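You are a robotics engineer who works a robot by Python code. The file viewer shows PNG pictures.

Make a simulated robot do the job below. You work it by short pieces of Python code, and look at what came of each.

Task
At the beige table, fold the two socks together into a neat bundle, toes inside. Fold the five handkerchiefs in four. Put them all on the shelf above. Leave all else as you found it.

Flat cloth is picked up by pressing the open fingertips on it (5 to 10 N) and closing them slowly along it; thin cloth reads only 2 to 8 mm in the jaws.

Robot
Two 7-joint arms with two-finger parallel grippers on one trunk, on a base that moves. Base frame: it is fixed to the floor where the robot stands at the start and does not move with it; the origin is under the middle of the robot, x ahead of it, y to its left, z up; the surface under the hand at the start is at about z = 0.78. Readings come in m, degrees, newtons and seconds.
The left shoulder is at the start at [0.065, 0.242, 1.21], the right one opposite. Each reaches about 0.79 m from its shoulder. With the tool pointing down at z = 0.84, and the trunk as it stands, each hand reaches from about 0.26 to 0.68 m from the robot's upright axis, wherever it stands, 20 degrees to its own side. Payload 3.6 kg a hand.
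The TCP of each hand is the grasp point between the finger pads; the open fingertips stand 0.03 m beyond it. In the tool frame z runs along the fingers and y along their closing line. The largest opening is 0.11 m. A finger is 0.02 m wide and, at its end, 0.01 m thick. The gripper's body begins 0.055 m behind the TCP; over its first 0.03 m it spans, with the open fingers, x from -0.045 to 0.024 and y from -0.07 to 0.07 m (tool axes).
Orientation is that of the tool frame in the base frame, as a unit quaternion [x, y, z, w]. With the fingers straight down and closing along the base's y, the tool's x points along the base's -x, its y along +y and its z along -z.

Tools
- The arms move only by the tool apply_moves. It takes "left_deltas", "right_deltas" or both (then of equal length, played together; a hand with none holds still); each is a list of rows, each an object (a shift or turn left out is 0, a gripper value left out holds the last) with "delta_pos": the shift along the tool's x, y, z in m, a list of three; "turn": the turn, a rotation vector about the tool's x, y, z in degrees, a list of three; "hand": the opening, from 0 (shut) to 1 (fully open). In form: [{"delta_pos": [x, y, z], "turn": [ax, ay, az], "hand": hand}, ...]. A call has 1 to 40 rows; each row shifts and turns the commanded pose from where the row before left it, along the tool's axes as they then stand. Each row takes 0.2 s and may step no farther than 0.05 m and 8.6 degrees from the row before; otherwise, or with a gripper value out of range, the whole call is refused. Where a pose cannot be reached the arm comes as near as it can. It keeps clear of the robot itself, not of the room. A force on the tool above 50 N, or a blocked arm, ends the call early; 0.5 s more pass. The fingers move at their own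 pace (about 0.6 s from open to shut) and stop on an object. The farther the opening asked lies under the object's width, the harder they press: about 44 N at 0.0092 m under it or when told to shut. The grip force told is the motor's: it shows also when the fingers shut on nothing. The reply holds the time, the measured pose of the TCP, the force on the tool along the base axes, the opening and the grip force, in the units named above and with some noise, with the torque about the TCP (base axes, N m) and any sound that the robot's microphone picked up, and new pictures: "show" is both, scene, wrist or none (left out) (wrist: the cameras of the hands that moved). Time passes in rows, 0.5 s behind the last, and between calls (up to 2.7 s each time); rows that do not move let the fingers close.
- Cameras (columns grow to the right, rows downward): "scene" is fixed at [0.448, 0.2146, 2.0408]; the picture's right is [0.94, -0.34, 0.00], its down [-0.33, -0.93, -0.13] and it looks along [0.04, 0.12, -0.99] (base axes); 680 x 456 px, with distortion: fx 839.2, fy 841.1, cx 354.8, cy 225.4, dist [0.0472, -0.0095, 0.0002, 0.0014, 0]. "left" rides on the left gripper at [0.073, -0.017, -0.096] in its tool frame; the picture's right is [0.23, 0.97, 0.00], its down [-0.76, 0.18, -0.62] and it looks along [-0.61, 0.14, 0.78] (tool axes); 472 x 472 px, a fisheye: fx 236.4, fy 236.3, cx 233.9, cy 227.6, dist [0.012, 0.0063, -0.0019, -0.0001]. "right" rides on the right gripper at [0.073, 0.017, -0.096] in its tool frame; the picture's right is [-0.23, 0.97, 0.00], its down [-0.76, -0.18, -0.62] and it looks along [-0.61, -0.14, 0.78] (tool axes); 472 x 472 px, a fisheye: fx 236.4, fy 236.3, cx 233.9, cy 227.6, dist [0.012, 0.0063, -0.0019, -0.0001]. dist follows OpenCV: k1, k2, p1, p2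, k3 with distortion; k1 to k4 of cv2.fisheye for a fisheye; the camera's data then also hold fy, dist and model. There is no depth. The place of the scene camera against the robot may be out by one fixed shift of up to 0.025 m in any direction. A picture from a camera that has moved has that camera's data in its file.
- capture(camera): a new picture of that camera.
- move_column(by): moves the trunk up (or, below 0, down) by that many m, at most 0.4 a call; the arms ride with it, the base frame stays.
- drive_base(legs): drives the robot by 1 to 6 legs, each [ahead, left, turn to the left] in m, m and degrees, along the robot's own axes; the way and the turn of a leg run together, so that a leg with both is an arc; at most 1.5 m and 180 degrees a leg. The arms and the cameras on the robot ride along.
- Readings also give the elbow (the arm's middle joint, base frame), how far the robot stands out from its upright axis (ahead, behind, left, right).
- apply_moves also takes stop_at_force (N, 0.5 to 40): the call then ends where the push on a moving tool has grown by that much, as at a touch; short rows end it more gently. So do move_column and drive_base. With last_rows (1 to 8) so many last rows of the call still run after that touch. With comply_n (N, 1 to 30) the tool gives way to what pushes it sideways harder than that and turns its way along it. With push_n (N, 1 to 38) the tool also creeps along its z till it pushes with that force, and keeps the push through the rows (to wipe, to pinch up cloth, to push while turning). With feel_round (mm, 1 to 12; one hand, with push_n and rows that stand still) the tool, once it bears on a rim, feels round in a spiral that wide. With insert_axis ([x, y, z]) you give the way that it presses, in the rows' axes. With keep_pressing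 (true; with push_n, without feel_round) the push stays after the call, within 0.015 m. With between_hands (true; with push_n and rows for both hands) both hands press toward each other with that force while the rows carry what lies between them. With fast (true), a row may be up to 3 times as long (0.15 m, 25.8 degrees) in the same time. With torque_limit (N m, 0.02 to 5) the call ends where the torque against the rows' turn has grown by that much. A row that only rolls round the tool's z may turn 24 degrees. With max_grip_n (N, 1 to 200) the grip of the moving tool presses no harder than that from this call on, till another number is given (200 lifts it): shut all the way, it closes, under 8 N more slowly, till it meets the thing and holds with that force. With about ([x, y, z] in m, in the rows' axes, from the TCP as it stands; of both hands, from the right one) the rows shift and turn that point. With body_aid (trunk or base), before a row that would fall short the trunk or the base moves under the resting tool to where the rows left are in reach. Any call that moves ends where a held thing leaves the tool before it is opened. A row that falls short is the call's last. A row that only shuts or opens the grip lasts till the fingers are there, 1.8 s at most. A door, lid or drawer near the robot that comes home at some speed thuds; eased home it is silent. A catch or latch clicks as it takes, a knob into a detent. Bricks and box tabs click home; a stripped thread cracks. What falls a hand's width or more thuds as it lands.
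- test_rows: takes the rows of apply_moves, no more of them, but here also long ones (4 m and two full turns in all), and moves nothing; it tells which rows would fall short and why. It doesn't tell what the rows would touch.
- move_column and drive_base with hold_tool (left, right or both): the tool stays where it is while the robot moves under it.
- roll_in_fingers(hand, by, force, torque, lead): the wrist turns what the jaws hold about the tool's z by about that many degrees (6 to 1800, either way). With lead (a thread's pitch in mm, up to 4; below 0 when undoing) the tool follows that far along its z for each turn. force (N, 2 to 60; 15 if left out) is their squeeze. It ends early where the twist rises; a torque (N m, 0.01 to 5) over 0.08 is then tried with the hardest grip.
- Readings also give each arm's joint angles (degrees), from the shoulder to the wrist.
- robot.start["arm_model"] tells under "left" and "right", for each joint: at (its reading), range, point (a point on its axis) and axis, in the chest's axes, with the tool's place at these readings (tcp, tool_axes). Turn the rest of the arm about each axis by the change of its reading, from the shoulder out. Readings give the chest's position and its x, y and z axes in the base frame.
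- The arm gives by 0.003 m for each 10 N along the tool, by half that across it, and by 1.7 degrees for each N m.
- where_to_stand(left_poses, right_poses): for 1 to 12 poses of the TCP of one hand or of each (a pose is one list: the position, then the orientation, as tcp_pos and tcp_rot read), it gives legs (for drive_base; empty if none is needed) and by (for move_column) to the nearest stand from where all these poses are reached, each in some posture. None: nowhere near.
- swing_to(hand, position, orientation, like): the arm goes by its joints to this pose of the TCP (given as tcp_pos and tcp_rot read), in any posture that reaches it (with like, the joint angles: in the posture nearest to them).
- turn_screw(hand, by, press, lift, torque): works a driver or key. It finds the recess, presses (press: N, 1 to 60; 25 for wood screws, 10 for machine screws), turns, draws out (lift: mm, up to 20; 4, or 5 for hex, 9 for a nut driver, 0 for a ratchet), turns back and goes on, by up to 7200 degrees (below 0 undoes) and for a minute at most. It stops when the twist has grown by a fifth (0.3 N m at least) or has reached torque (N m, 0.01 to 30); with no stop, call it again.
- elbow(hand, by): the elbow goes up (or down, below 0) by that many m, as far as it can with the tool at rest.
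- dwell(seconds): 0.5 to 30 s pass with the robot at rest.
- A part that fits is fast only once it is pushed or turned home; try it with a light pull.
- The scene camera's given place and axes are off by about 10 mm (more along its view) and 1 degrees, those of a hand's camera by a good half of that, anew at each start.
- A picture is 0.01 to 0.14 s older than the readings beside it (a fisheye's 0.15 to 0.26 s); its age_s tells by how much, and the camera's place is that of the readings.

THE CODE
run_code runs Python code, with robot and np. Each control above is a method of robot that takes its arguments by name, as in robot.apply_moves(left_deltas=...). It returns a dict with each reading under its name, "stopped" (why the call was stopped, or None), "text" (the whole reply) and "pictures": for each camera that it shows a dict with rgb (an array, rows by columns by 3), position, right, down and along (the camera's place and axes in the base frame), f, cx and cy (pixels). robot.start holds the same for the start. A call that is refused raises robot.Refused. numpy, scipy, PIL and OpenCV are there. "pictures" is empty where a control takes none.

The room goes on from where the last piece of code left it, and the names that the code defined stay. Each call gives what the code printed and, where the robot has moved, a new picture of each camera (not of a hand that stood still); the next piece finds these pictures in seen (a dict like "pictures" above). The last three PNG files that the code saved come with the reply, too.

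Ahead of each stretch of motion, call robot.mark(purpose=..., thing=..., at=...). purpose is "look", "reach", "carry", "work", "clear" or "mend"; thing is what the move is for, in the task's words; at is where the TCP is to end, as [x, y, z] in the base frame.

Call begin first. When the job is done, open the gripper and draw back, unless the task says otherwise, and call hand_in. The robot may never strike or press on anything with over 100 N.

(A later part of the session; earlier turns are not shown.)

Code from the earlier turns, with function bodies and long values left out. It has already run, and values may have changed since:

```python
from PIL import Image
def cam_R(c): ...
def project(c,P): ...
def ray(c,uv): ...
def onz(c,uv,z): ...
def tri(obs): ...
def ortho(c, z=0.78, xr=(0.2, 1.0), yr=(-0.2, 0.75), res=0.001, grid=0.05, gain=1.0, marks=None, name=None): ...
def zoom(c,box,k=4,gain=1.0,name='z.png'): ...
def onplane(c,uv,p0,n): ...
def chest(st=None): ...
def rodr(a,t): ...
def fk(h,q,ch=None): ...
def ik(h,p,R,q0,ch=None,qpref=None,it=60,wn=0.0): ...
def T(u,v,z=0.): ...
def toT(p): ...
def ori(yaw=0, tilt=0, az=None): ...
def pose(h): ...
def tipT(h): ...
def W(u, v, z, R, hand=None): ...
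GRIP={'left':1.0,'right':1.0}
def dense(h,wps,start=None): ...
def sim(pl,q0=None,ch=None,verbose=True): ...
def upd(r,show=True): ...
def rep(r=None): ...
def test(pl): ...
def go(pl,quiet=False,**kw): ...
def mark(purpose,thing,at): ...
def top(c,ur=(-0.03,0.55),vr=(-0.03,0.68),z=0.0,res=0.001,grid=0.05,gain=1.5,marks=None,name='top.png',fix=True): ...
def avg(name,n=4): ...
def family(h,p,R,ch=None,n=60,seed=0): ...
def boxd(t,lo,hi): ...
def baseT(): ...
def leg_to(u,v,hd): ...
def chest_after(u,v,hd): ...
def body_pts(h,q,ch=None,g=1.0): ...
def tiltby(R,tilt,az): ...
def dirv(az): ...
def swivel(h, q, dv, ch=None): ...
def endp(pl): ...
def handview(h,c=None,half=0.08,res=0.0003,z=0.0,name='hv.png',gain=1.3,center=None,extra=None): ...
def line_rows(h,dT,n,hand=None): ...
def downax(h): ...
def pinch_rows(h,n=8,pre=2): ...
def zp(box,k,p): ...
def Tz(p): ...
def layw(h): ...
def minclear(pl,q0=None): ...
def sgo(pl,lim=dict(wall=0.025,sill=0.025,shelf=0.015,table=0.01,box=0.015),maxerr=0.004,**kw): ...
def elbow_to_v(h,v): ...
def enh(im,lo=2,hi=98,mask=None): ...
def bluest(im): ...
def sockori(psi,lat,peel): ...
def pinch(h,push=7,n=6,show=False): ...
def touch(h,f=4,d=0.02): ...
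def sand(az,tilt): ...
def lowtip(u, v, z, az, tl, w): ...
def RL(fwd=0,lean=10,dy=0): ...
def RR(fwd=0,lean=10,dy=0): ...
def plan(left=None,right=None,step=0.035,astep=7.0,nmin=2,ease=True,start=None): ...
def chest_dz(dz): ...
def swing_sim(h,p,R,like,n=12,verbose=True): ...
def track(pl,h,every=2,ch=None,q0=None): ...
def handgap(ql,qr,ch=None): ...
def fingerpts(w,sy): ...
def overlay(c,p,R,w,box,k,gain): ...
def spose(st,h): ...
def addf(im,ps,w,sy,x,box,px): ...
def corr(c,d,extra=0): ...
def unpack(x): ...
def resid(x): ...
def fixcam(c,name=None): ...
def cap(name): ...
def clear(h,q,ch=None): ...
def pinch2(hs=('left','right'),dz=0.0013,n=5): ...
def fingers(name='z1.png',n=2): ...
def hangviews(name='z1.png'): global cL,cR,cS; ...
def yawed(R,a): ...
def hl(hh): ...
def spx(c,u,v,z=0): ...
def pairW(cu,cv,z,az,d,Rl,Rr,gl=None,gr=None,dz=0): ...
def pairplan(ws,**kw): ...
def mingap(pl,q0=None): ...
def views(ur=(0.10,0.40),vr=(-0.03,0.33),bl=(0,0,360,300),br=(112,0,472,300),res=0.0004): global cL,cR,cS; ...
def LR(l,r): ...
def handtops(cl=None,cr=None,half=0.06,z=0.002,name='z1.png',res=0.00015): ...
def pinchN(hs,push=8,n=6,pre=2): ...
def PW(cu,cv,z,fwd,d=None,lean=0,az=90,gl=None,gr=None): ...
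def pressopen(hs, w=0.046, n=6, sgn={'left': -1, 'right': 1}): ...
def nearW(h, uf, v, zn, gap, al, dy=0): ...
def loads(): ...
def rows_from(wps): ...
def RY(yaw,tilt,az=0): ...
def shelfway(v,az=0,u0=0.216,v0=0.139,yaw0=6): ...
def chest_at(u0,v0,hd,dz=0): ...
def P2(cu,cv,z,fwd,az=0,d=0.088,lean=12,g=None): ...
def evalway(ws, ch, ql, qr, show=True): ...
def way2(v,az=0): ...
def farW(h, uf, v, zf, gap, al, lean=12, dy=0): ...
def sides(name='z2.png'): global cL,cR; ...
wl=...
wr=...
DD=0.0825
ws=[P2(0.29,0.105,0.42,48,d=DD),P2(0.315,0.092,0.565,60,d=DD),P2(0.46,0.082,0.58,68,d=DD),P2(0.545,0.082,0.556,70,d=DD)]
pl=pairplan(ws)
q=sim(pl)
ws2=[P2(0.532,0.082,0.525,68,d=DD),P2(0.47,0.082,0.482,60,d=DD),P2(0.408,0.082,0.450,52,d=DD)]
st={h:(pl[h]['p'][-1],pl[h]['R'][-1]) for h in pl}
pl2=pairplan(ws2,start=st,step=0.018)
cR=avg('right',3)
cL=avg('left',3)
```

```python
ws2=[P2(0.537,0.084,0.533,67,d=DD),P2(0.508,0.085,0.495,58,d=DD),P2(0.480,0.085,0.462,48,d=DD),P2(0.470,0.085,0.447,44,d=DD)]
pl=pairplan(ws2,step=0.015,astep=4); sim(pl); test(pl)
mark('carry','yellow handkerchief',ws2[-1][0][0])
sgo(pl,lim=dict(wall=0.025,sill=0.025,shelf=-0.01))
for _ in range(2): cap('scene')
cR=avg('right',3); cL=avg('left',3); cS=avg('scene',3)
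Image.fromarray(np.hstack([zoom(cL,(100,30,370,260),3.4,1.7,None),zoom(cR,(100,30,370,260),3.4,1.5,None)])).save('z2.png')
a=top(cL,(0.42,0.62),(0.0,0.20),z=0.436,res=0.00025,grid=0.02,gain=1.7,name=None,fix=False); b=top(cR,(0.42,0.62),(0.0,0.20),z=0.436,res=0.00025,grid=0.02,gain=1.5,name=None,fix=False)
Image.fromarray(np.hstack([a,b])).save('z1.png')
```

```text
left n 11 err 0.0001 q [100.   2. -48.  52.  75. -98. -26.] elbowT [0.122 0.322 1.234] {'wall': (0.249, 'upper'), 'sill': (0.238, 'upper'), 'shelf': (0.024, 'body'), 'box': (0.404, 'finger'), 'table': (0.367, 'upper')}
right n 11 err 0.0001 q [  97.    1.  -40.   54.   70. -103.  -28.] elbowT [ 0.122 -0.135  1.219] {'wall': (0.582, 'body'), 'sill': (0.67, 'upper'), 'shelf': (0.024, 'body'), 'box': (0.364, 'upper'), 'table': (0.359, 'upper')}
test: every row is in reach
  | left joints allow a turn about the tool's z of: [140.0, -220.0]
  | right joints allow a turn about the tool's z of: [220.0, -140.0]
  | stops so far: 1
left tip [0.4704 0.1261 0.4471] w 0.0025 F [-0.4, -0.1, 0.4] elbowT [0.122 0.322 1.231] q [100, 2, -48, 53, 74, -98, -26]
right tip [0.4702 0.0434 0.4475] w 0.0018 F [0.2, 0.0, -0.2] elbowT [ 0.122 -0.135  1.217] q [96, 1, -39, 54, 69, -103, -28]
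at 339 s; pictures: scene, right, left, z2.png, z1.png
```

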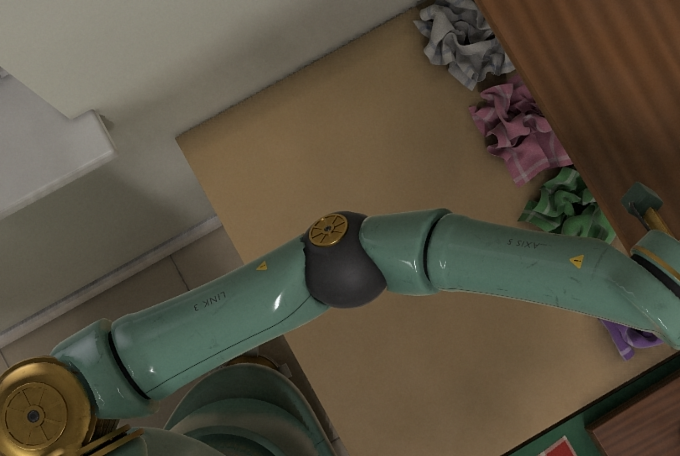

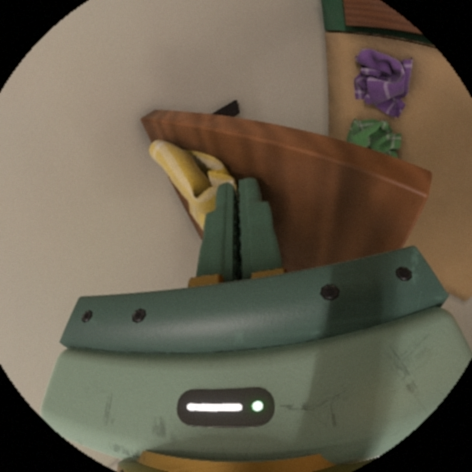

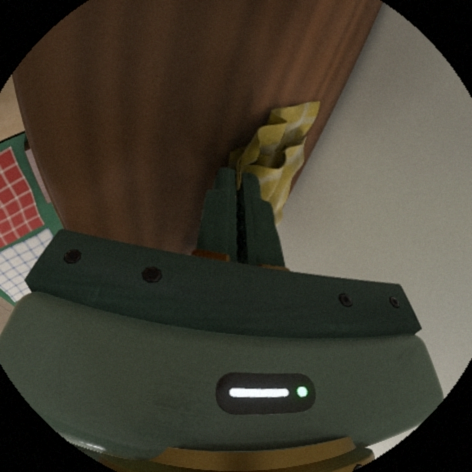

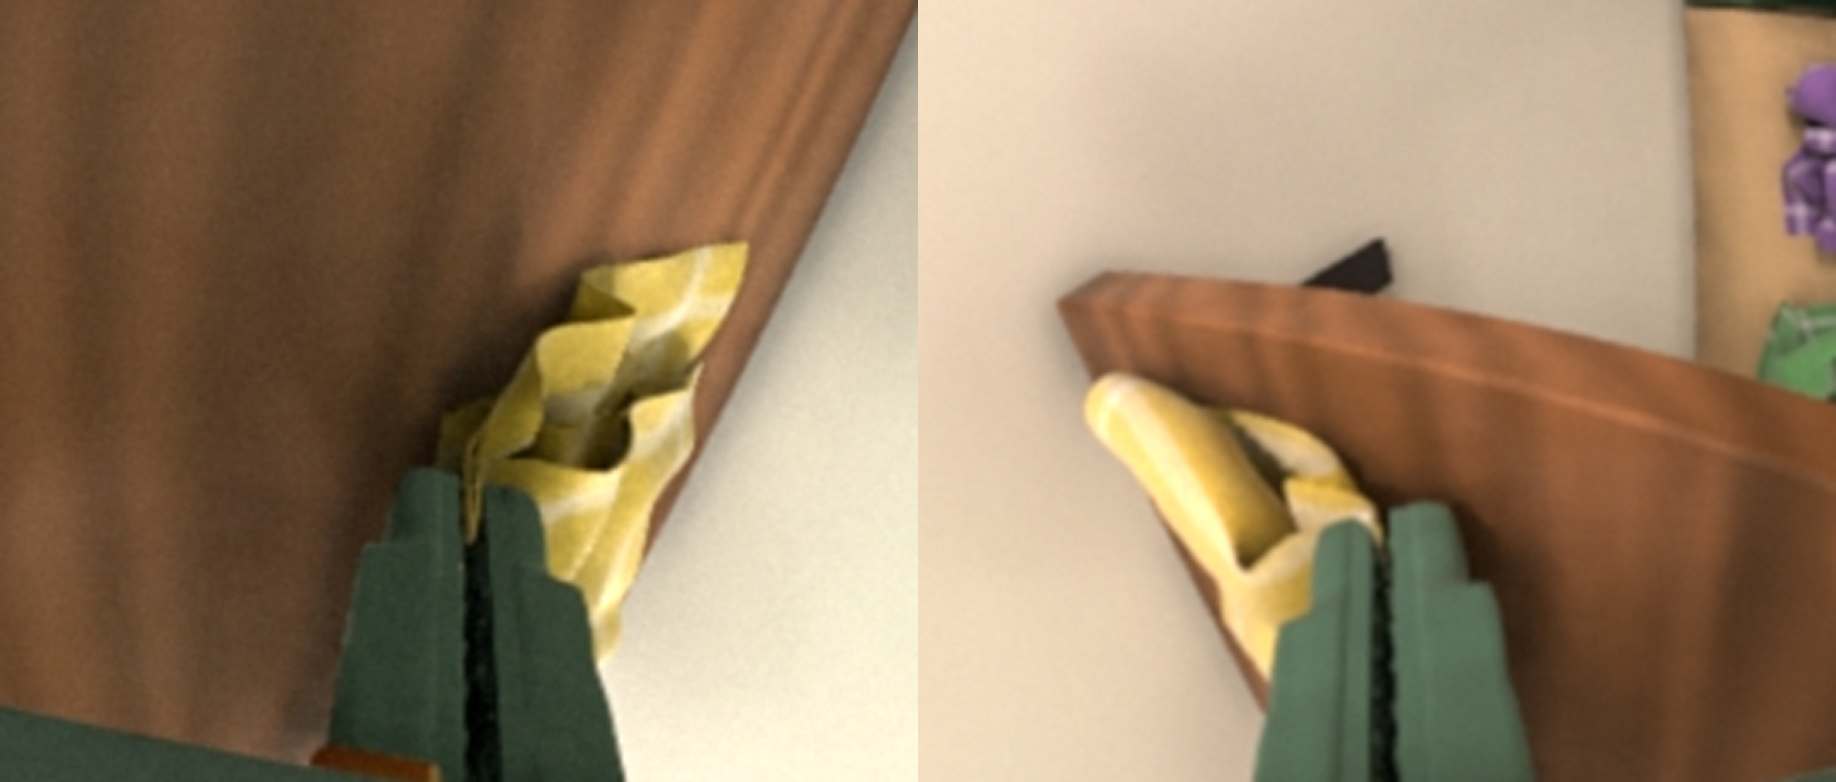

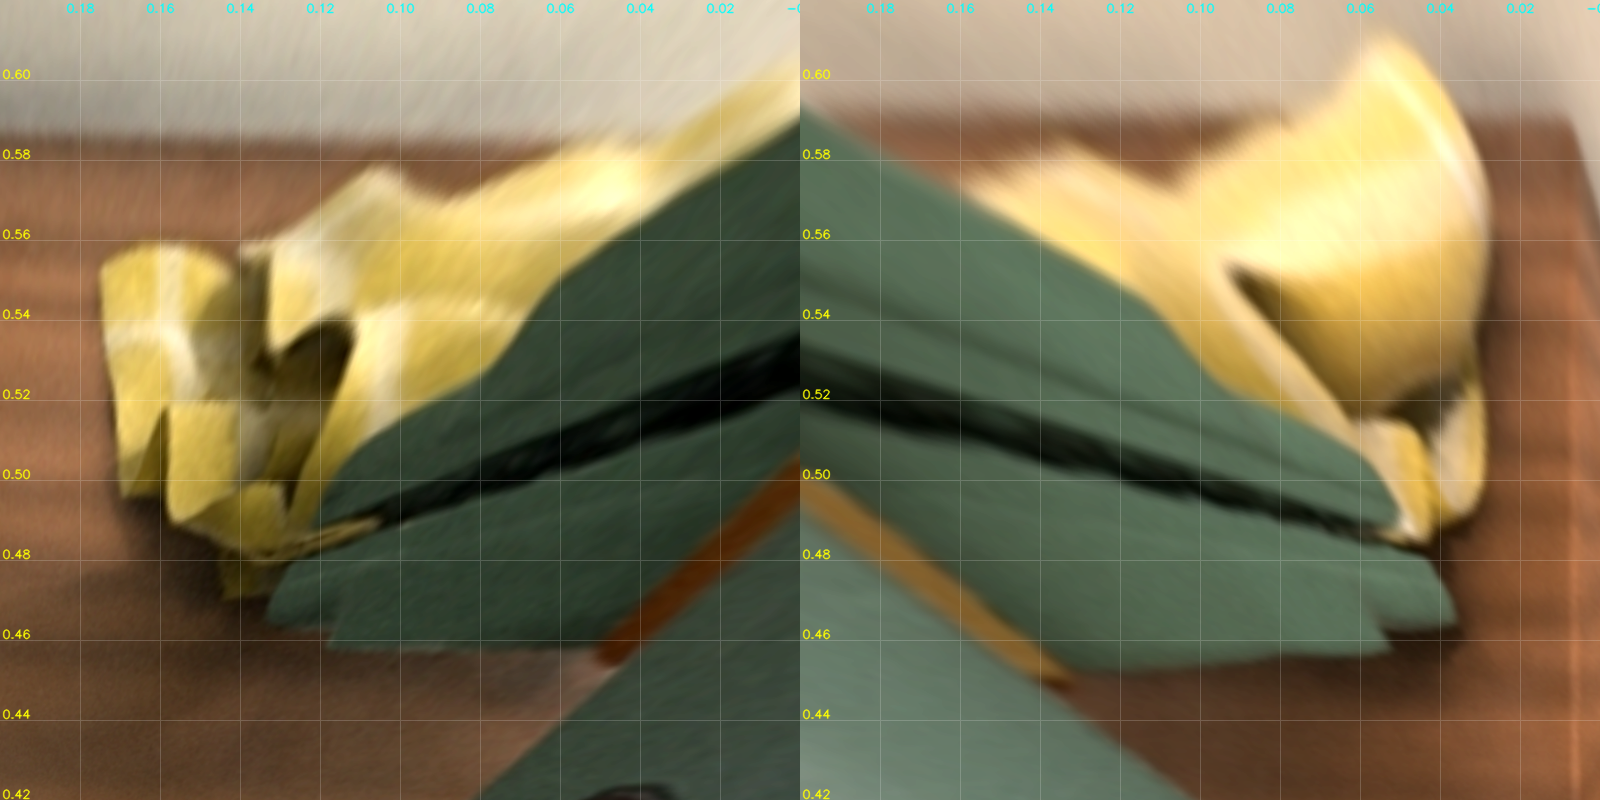

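```python
ws2=[P2(0.445,0.085,0.452,47,d=DD),P2(0.418,0.085,0.449,50,d=DD)]
pl=pairplan(ws2,step=0.012,astep=4); sim(pl)
mark('work','yellow handkerchief',ws2[-1][0][0])
sgo(pl,lim=dict(wall=0.025,sill=0.025,shelf=-0.01))
def shelfviews(ur=(0.38,0.60),vr=(0.0,0.22)):
    global cL,cR,cS
    for _ in range(2): cap('scene')
    cR=avg('right',3); cL=avg('left',3); cS=avg('scene',3)
    Image.fromarray(np.hstack([zoom(cL,(130,50,370,240),3.9,1.8,None),zoom(cR,(100,70,340,260),3.9,1.5,None)])).save('z2.png')
    a=top(cL,ur,vr,z=0.436,res=0.00025,grid=0.02,gain=1.7,name=None,fix=False); b=top(cR,ur,vr,z=0.436,res=0.00025,grid=0.02,gain=1.5,name=None,fix=False)
    Image.fromarray(np.hstack([a,b])).save('z1.png')
shelfviews()
```

```text
left n 6 err 0.0001 q [  93.   10.  -49.   79.   75. -108.  -10.] elbowT [0.123 0.365 1.195] {'wall': (0.215, 'upper'), 'sill': (0.215, 'upper'), 'shelf': (0.023, 'body'), 'box': (0.404, 'finger'), 'table': (0.343, 'upper')}
right n 6 err 0.0001 q [  88.    7.  -40.   80.   71. -113.  -14.] elbowT [ 0.121 -0.169  1.171] {'wall': (0.582, 'body'), 'sill': (0.647, 'body'), 'shelf': (0.024, 'body'), 'box': (0.322, 'upper'), 'table': (0.319, 'upper')}
  | left joints allow a turn about the tool's z of: [160.0, -210.0]
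  | right joints allow a turn about the tool's z of: [210.0, -160.0]
  | stops so far: 1
left tip [0.418  0.1267 0.4486] w 0.0025 F [-0.3, 0.1, -0.3] elbowT [0.123 0.369 1.2  ] q [94, 10, -51, 79, 76, -107, -10]
right tip [0.418  0.0444 0.4483] w 0.0018 F [0.2, -0.2, -0.1] elbowT [ 0.12  -0.171  1.175] q [89, 8, -41, 80, 72, -113, -13]
at 341 s; pictures: scene, right, left, z2.png, z1.png
```

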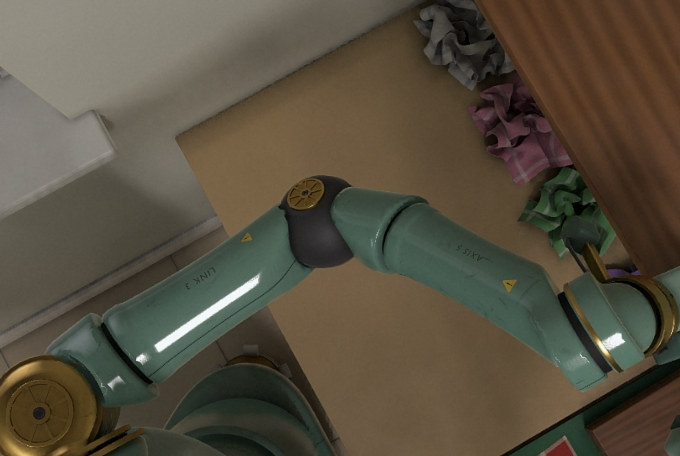

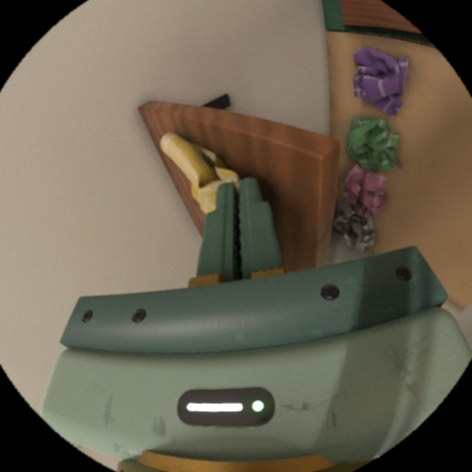

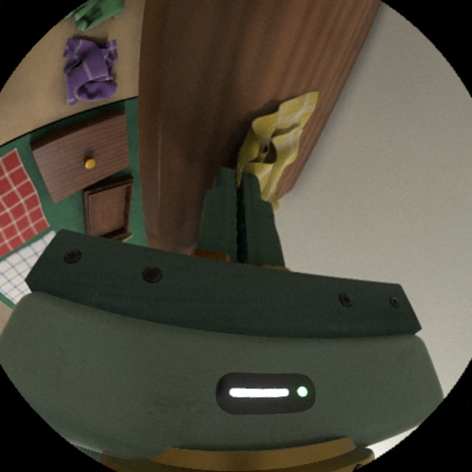

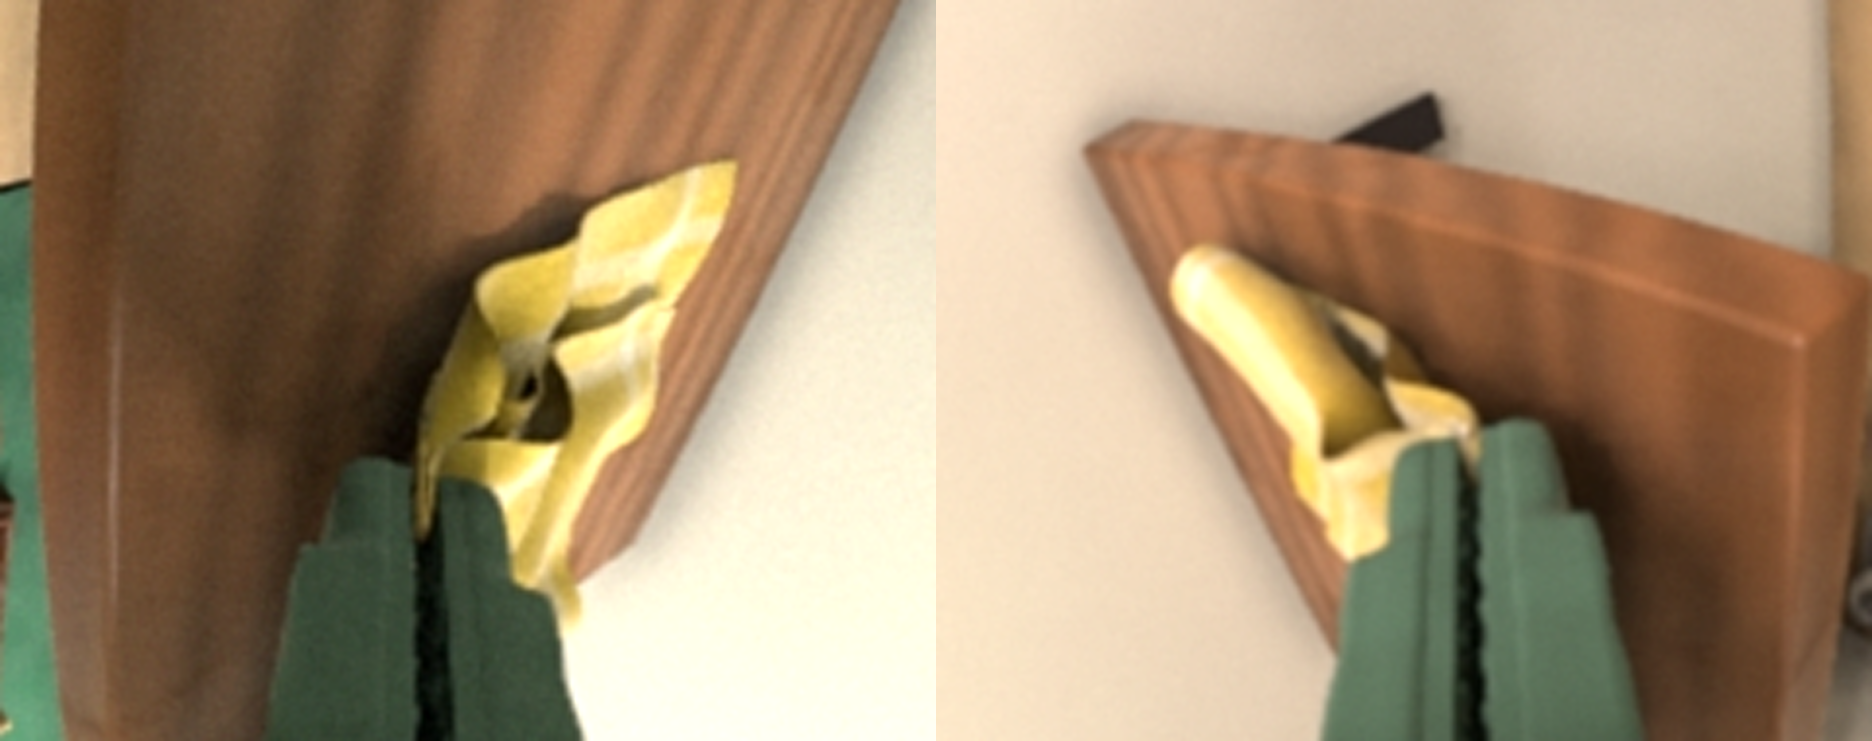

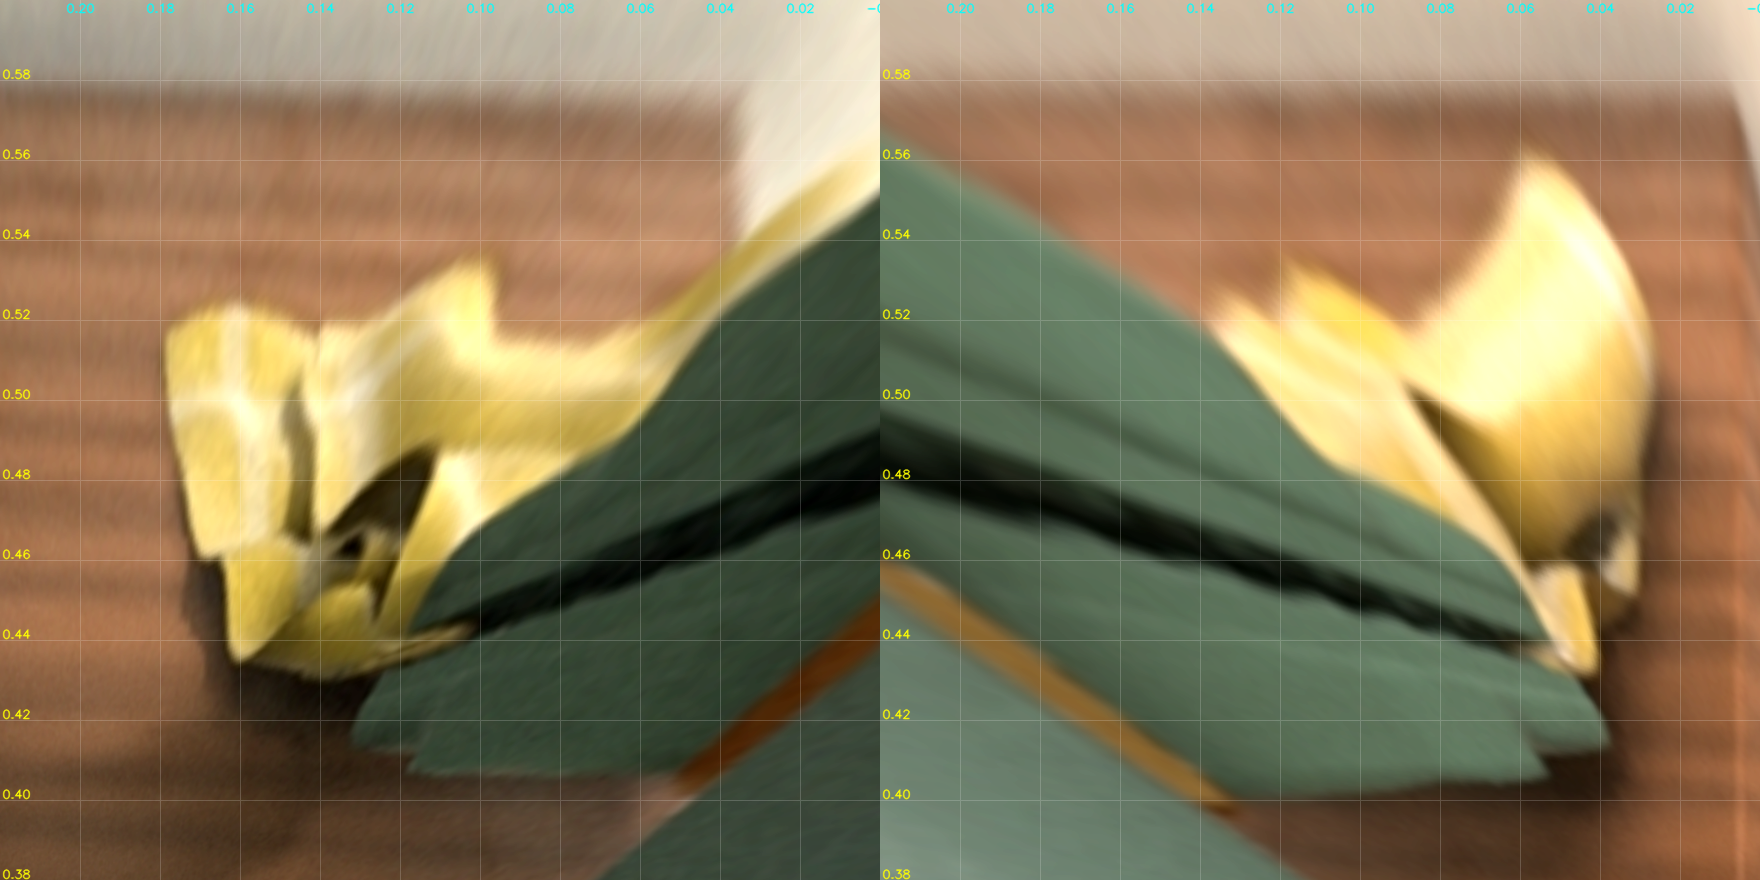

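```python
cL=avg('left',8); zoom(cL,(220,75,335,215),8,2.0,'z1.png');
```

```text
at 341 s; pictures: z1.png
```

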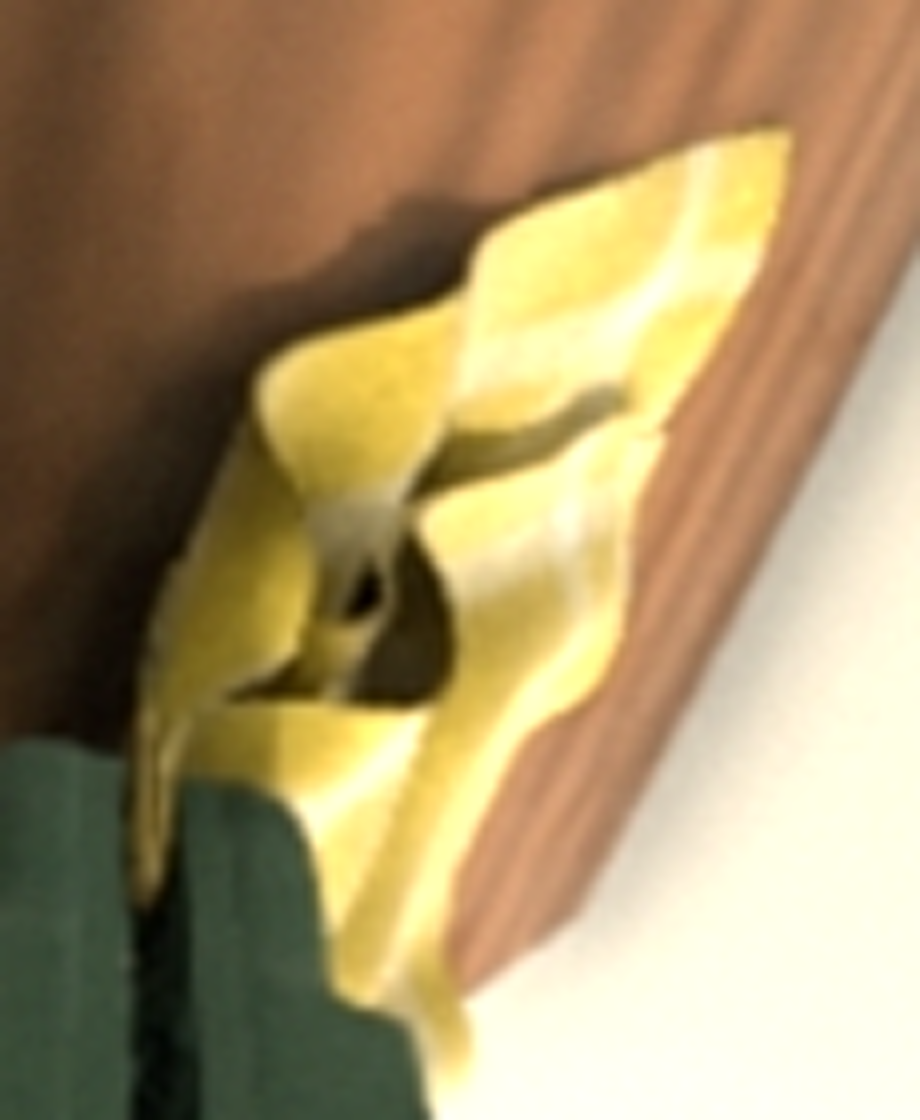

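```python
ws=[P2(0.435,0.085,0.51,58,d=DD),P2(0.48,0.085,0.562,66,d=DD),P2(0.547,0.085,0.556,70,d=DD)]
pl=pairplan(ws,step=0.025,astep=5); sim(pl)
mark('mend','yellow handkerchief',P2(0.455,0.085,0.447,46,d=DD)[0][0])
sgo(pl,lim=dict(wall=0.025,sill=0.025,shelf=-0.01))
for _ in range(4): cap('scene')
cR=avg('right',3); cL=avg('left',3)
Image.fromarray(np.hstack([zoom(cL,(60,30,330,260),3.4,1.7,None),zoom(cR,(150,30,420,260),3.4,1.5,None)])).save('z2.png')
```

```text
left n 10 err 0.0002 q [110.  -5. -51.  28.  55. -60. -49.] elbowT [0.108 0.283 1.285] {'wall': (0.212, 'upper'), 'sill': (0.215, 'upper'), 'shelf': (0.052, 'body'), 'box': (0.404, 'finger'), 'table': (0.348, 'upper')}
right n 10 err 0.0001 q [108.  -4. -44.  32.  51. -62. -51.] elbowT [ 0.111 -0.107  1.275] {'wall': (0.581, 'body'), 'sill': (0.646, 'body'), 'shelf': (0.052, 'body'), 'box': (0.325, 'upper'), 'table': (0.322, 'upper')}
  | left joints allow a turn about the tool's z of: [120.0, -230.0]
  | right joints allow a turn about the tool's z of: [240.0, -120.0]
  | stops so far: 1
left tip [0.5463 0.1261 0.5565] w 0.0025 F [-0.1, -0.1, -0.8] elbowT [0.108 0.284 1.285] q [110, -5, -50, 29, 55, -60, -49]
right tip [0.5472 0.0436 0.5576] w 0.0018 F [-0.1, 0.8, -0.2] elbowT [ 0.11  -0.105  1.278] q [108, -4, -43, 31, 51, -62, -52]
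at 344 s; pictures: scene, right, left, z2.png
```

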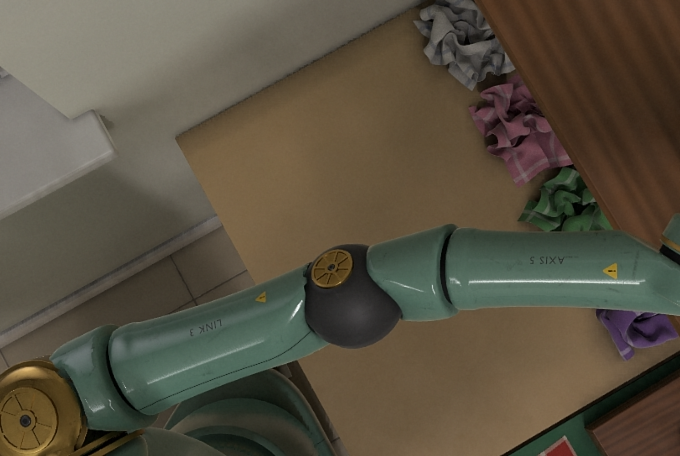

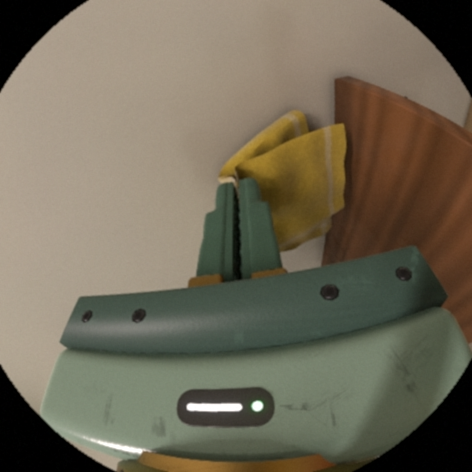

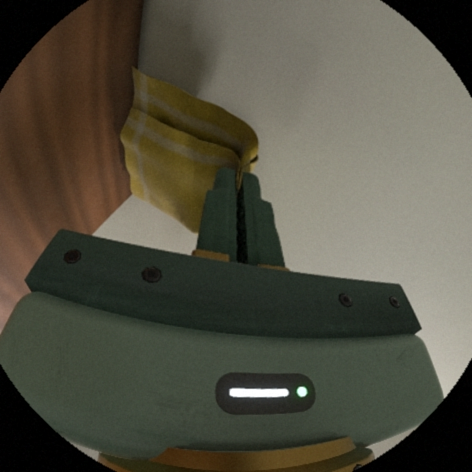

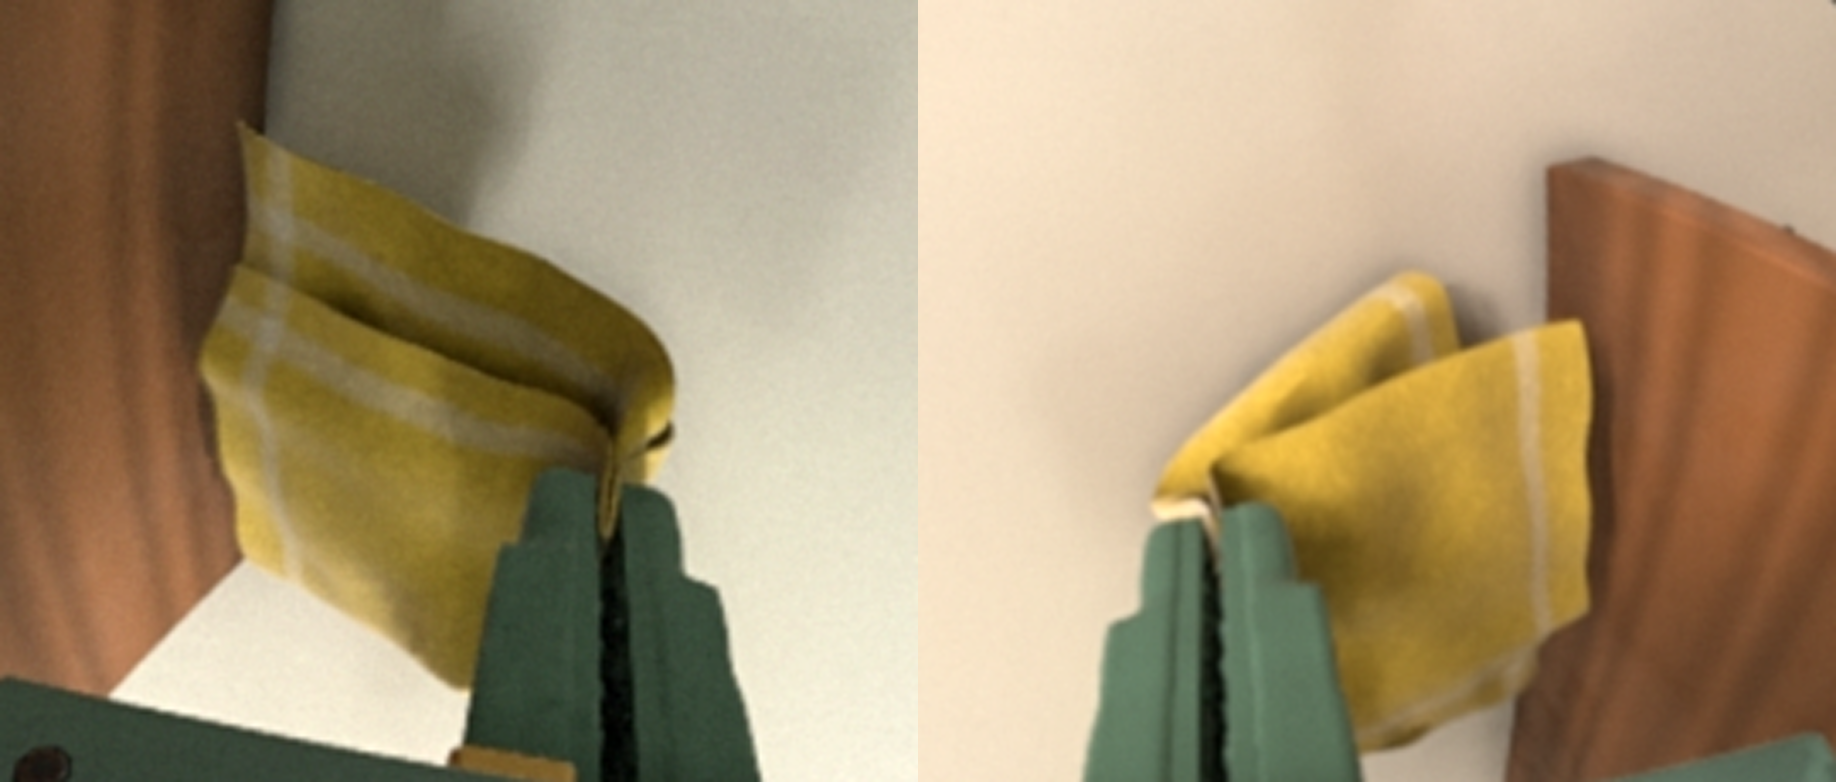

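```python
for nm,a,b in [('flute',(200,362),(672,608)),('right corner',(243,555),(665,320)),('right stripe',(298,582),(605,335)),('inner corner',(240,122),(600,692))]:
    p,res=tri([(cL,zp((60,30),3.4,a)),(cR,zp((150,30),3.4,b))]); print(nm,Tz(p).round(4),np.round(res,4))
```

```text
flute [0.551  0.1214 0.4542] [0.0007 0.0007]
right corner [0.5706 0.0402 0.4463] [0.0014 0.0014]
right stripe [0.5715 0.0387 0.4666] [0.0005 0.0005]
inner corner [0.5656 0.1755 0.4595] [0.0036 0.0036]
at 344 s; pictures: none, as the robot has not moved
```

```python
def layarc(cv,d,du=0.0,az=0,dz=0.0):
    return [P2(u+du,cv,z+dz,t,az,d=d) for u,z,t in [(0.533,0.537,69),(0.502,0.526,66),(0.463,0.502,60),(0.435,0.470,53),(0.420,0.448,49)]]
ws2=layarc(0.085,DD)
pl=pairplan(ws2,step=0.014,astep=4); sim(pl)
mark('carry','yellow handkerchief',ws2[-1][0][0])
sgo(pl,lim=dict(wall=0.025,sill=0.025,shelf=-0.01))
shelfviews()
```

```text
left n 14 err 0.0002 q [  94.    9.  -49.   77.   75. -108.  -11.] elbowT [0.123 0.362 1.197] {'wall': (0.218, 'upper'), 'sill': (0.217, 'upper'), 'shelf': (0.047, 'body'), 'box': (0.404, 'finger'), 'table': (0.345, 'upper')}
right n 14 err 0.0002 q [  89.    7.  -40.   79.   72. -114.  -14.] elbowT [ 0.121 -0.167  1.174] {'wall': (0.582, 'body'), 'sill': (0.649, 'body'), 'shelf': (0.047, 'body'), 'box': (0.324, 'upper'), 'table': (0.322, 'upper')}
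  | left joints allow a turn about the tool's z of: [160.0, -210.0]
  | right joints allow a turn about the tool's z of: [210.0, -160.0]
  | stops so far: 1
left tip [0.4205 0.1256 0.4473] w 0.0025 F [-0.2, -0.2, 0.1] elbowT [0.123 0.364 1.198] q [94, 10, -50, 78, 75, -107, -10]
right tip [0.4204 0.0436 0.4464] w 0.0018 F [0.7, 0.0, -0.3] elbowT [ 0.12  -0.167  1.172] q [88, 7, -39, 79, 71, -113, -14]
at 347 s; pictures: scene, right, left, z2.png, z1.png
```

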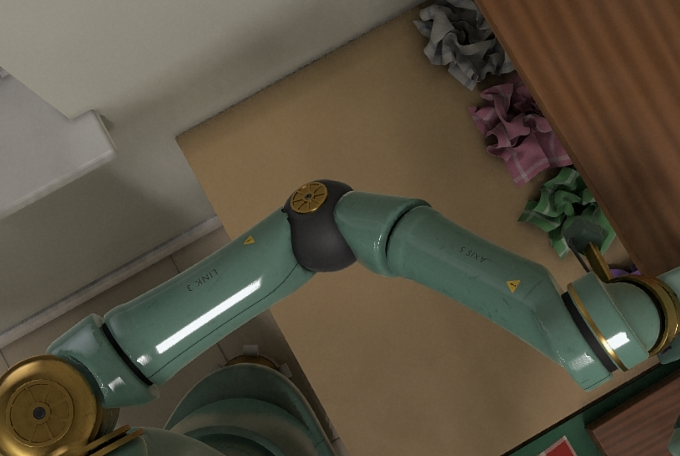

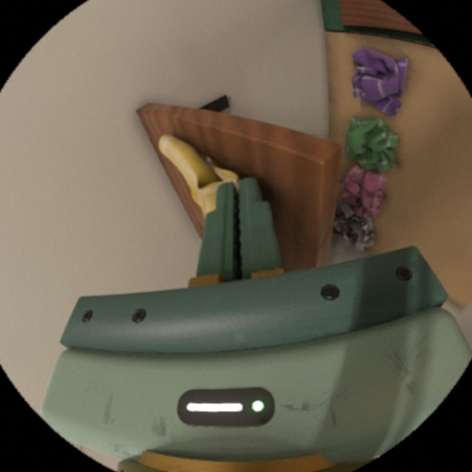

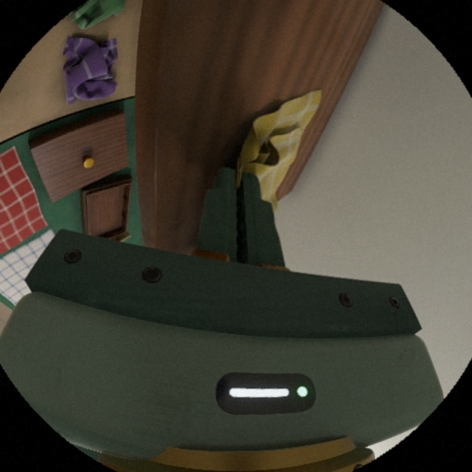

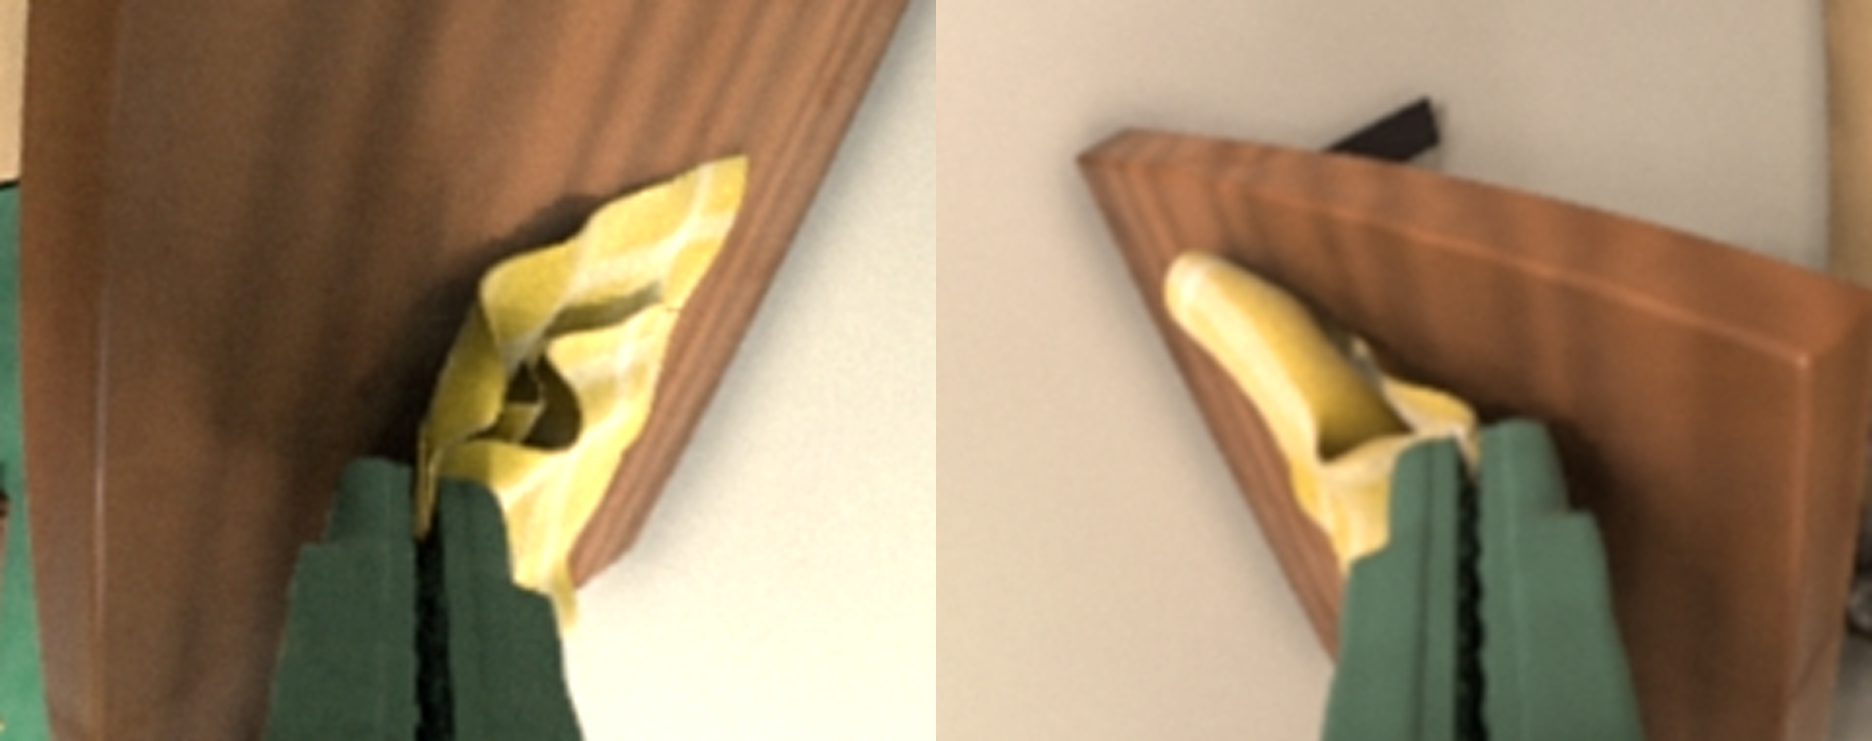

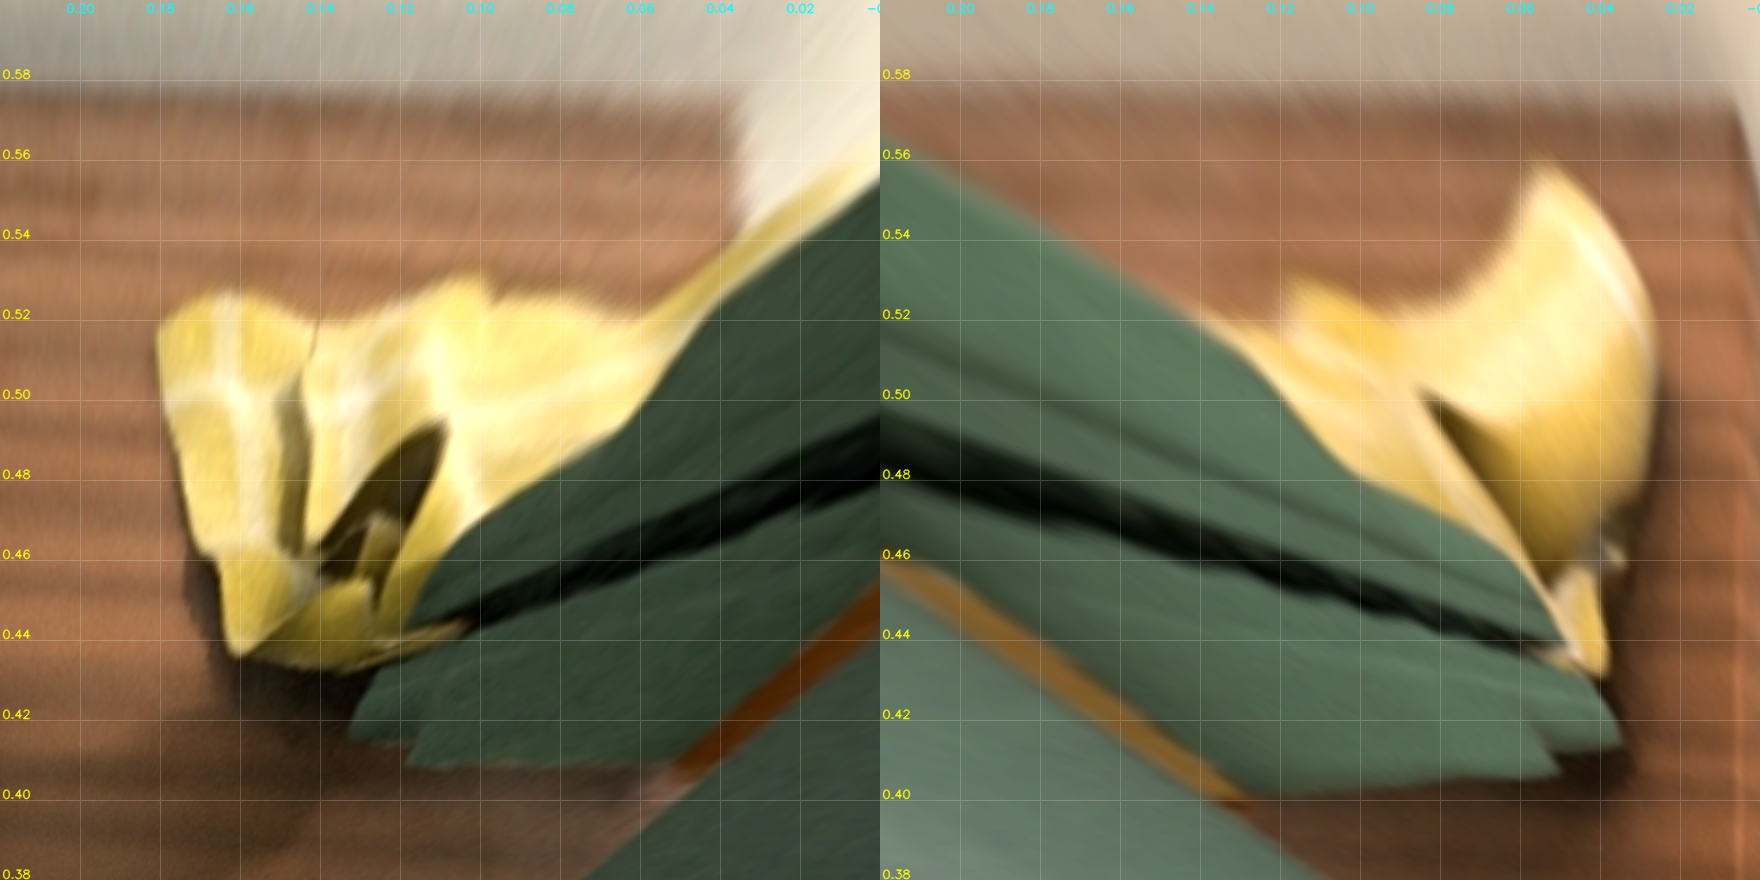

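```python
ws=[P2(0.416,0.085,0.454,49,d=DD,g=0.18),P2(0.385,0.085,0.485,48,d=0.09,g=0.22),P2(0.345,0.085,0.53,45,d=0.11,g=0.25)]
pl=pairplan(ws,step=0.013); sim(pl)
mark('clear','yellow handkerchief',ws[-1][0][0])
sgo(pl,lim=dict(wall=0.025,sill=0.025,shelf=-0.01))
shelfviews(ur=(0.36,0.58))
```

```text
left n 11 err 0.0001 q [ 105.   12.  -48.   84.  101. -128.    7.] elbowT [0.115 0.379 1.261] {'wall': (0.201, 'upper'), 'sill': (0.217, 'upper'), 'shelf': (0.05, 'body'), 'box': (0.403, 'finger'), 'table': (0.345, 'upper')}
right n 11 err 0.0001 q [ 100.    9.  -38.   85.   99. -139.    8.] elbowT [ 0.119 -0.18   1.235] {'wall': (0.582, 'body'), 'sill': (0.649, 'body'), 'shelf': (0.05, 'body'), 'box': (0.323, 'upper'), 'table': (0.32, 'upper')}
  | left joints allow a turn about the tool's z of: [180.0, -170.0]
  | right joints allow a turn about the tool's z of: [170.0, -180.0]
  | stops so far: 1
left tip [0.3449 0.14   0.5296] w 0.0277 F [-0.5, -0.1, -0.2] elbowT [0.114 0.38  1.264] q [106, 12, -49, 83, 101, -128, 7]
right tip [0.3442 0.0299 0.5297] w 0.0278 F [-0.2, 0.4, -0.1] elbowT [ 0.118 -0.184  1.238] q [100, 10, -39, 85, 100, -138, 8]
at 350 s; pictures: scene, right, left, z2.png, z1.png
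```

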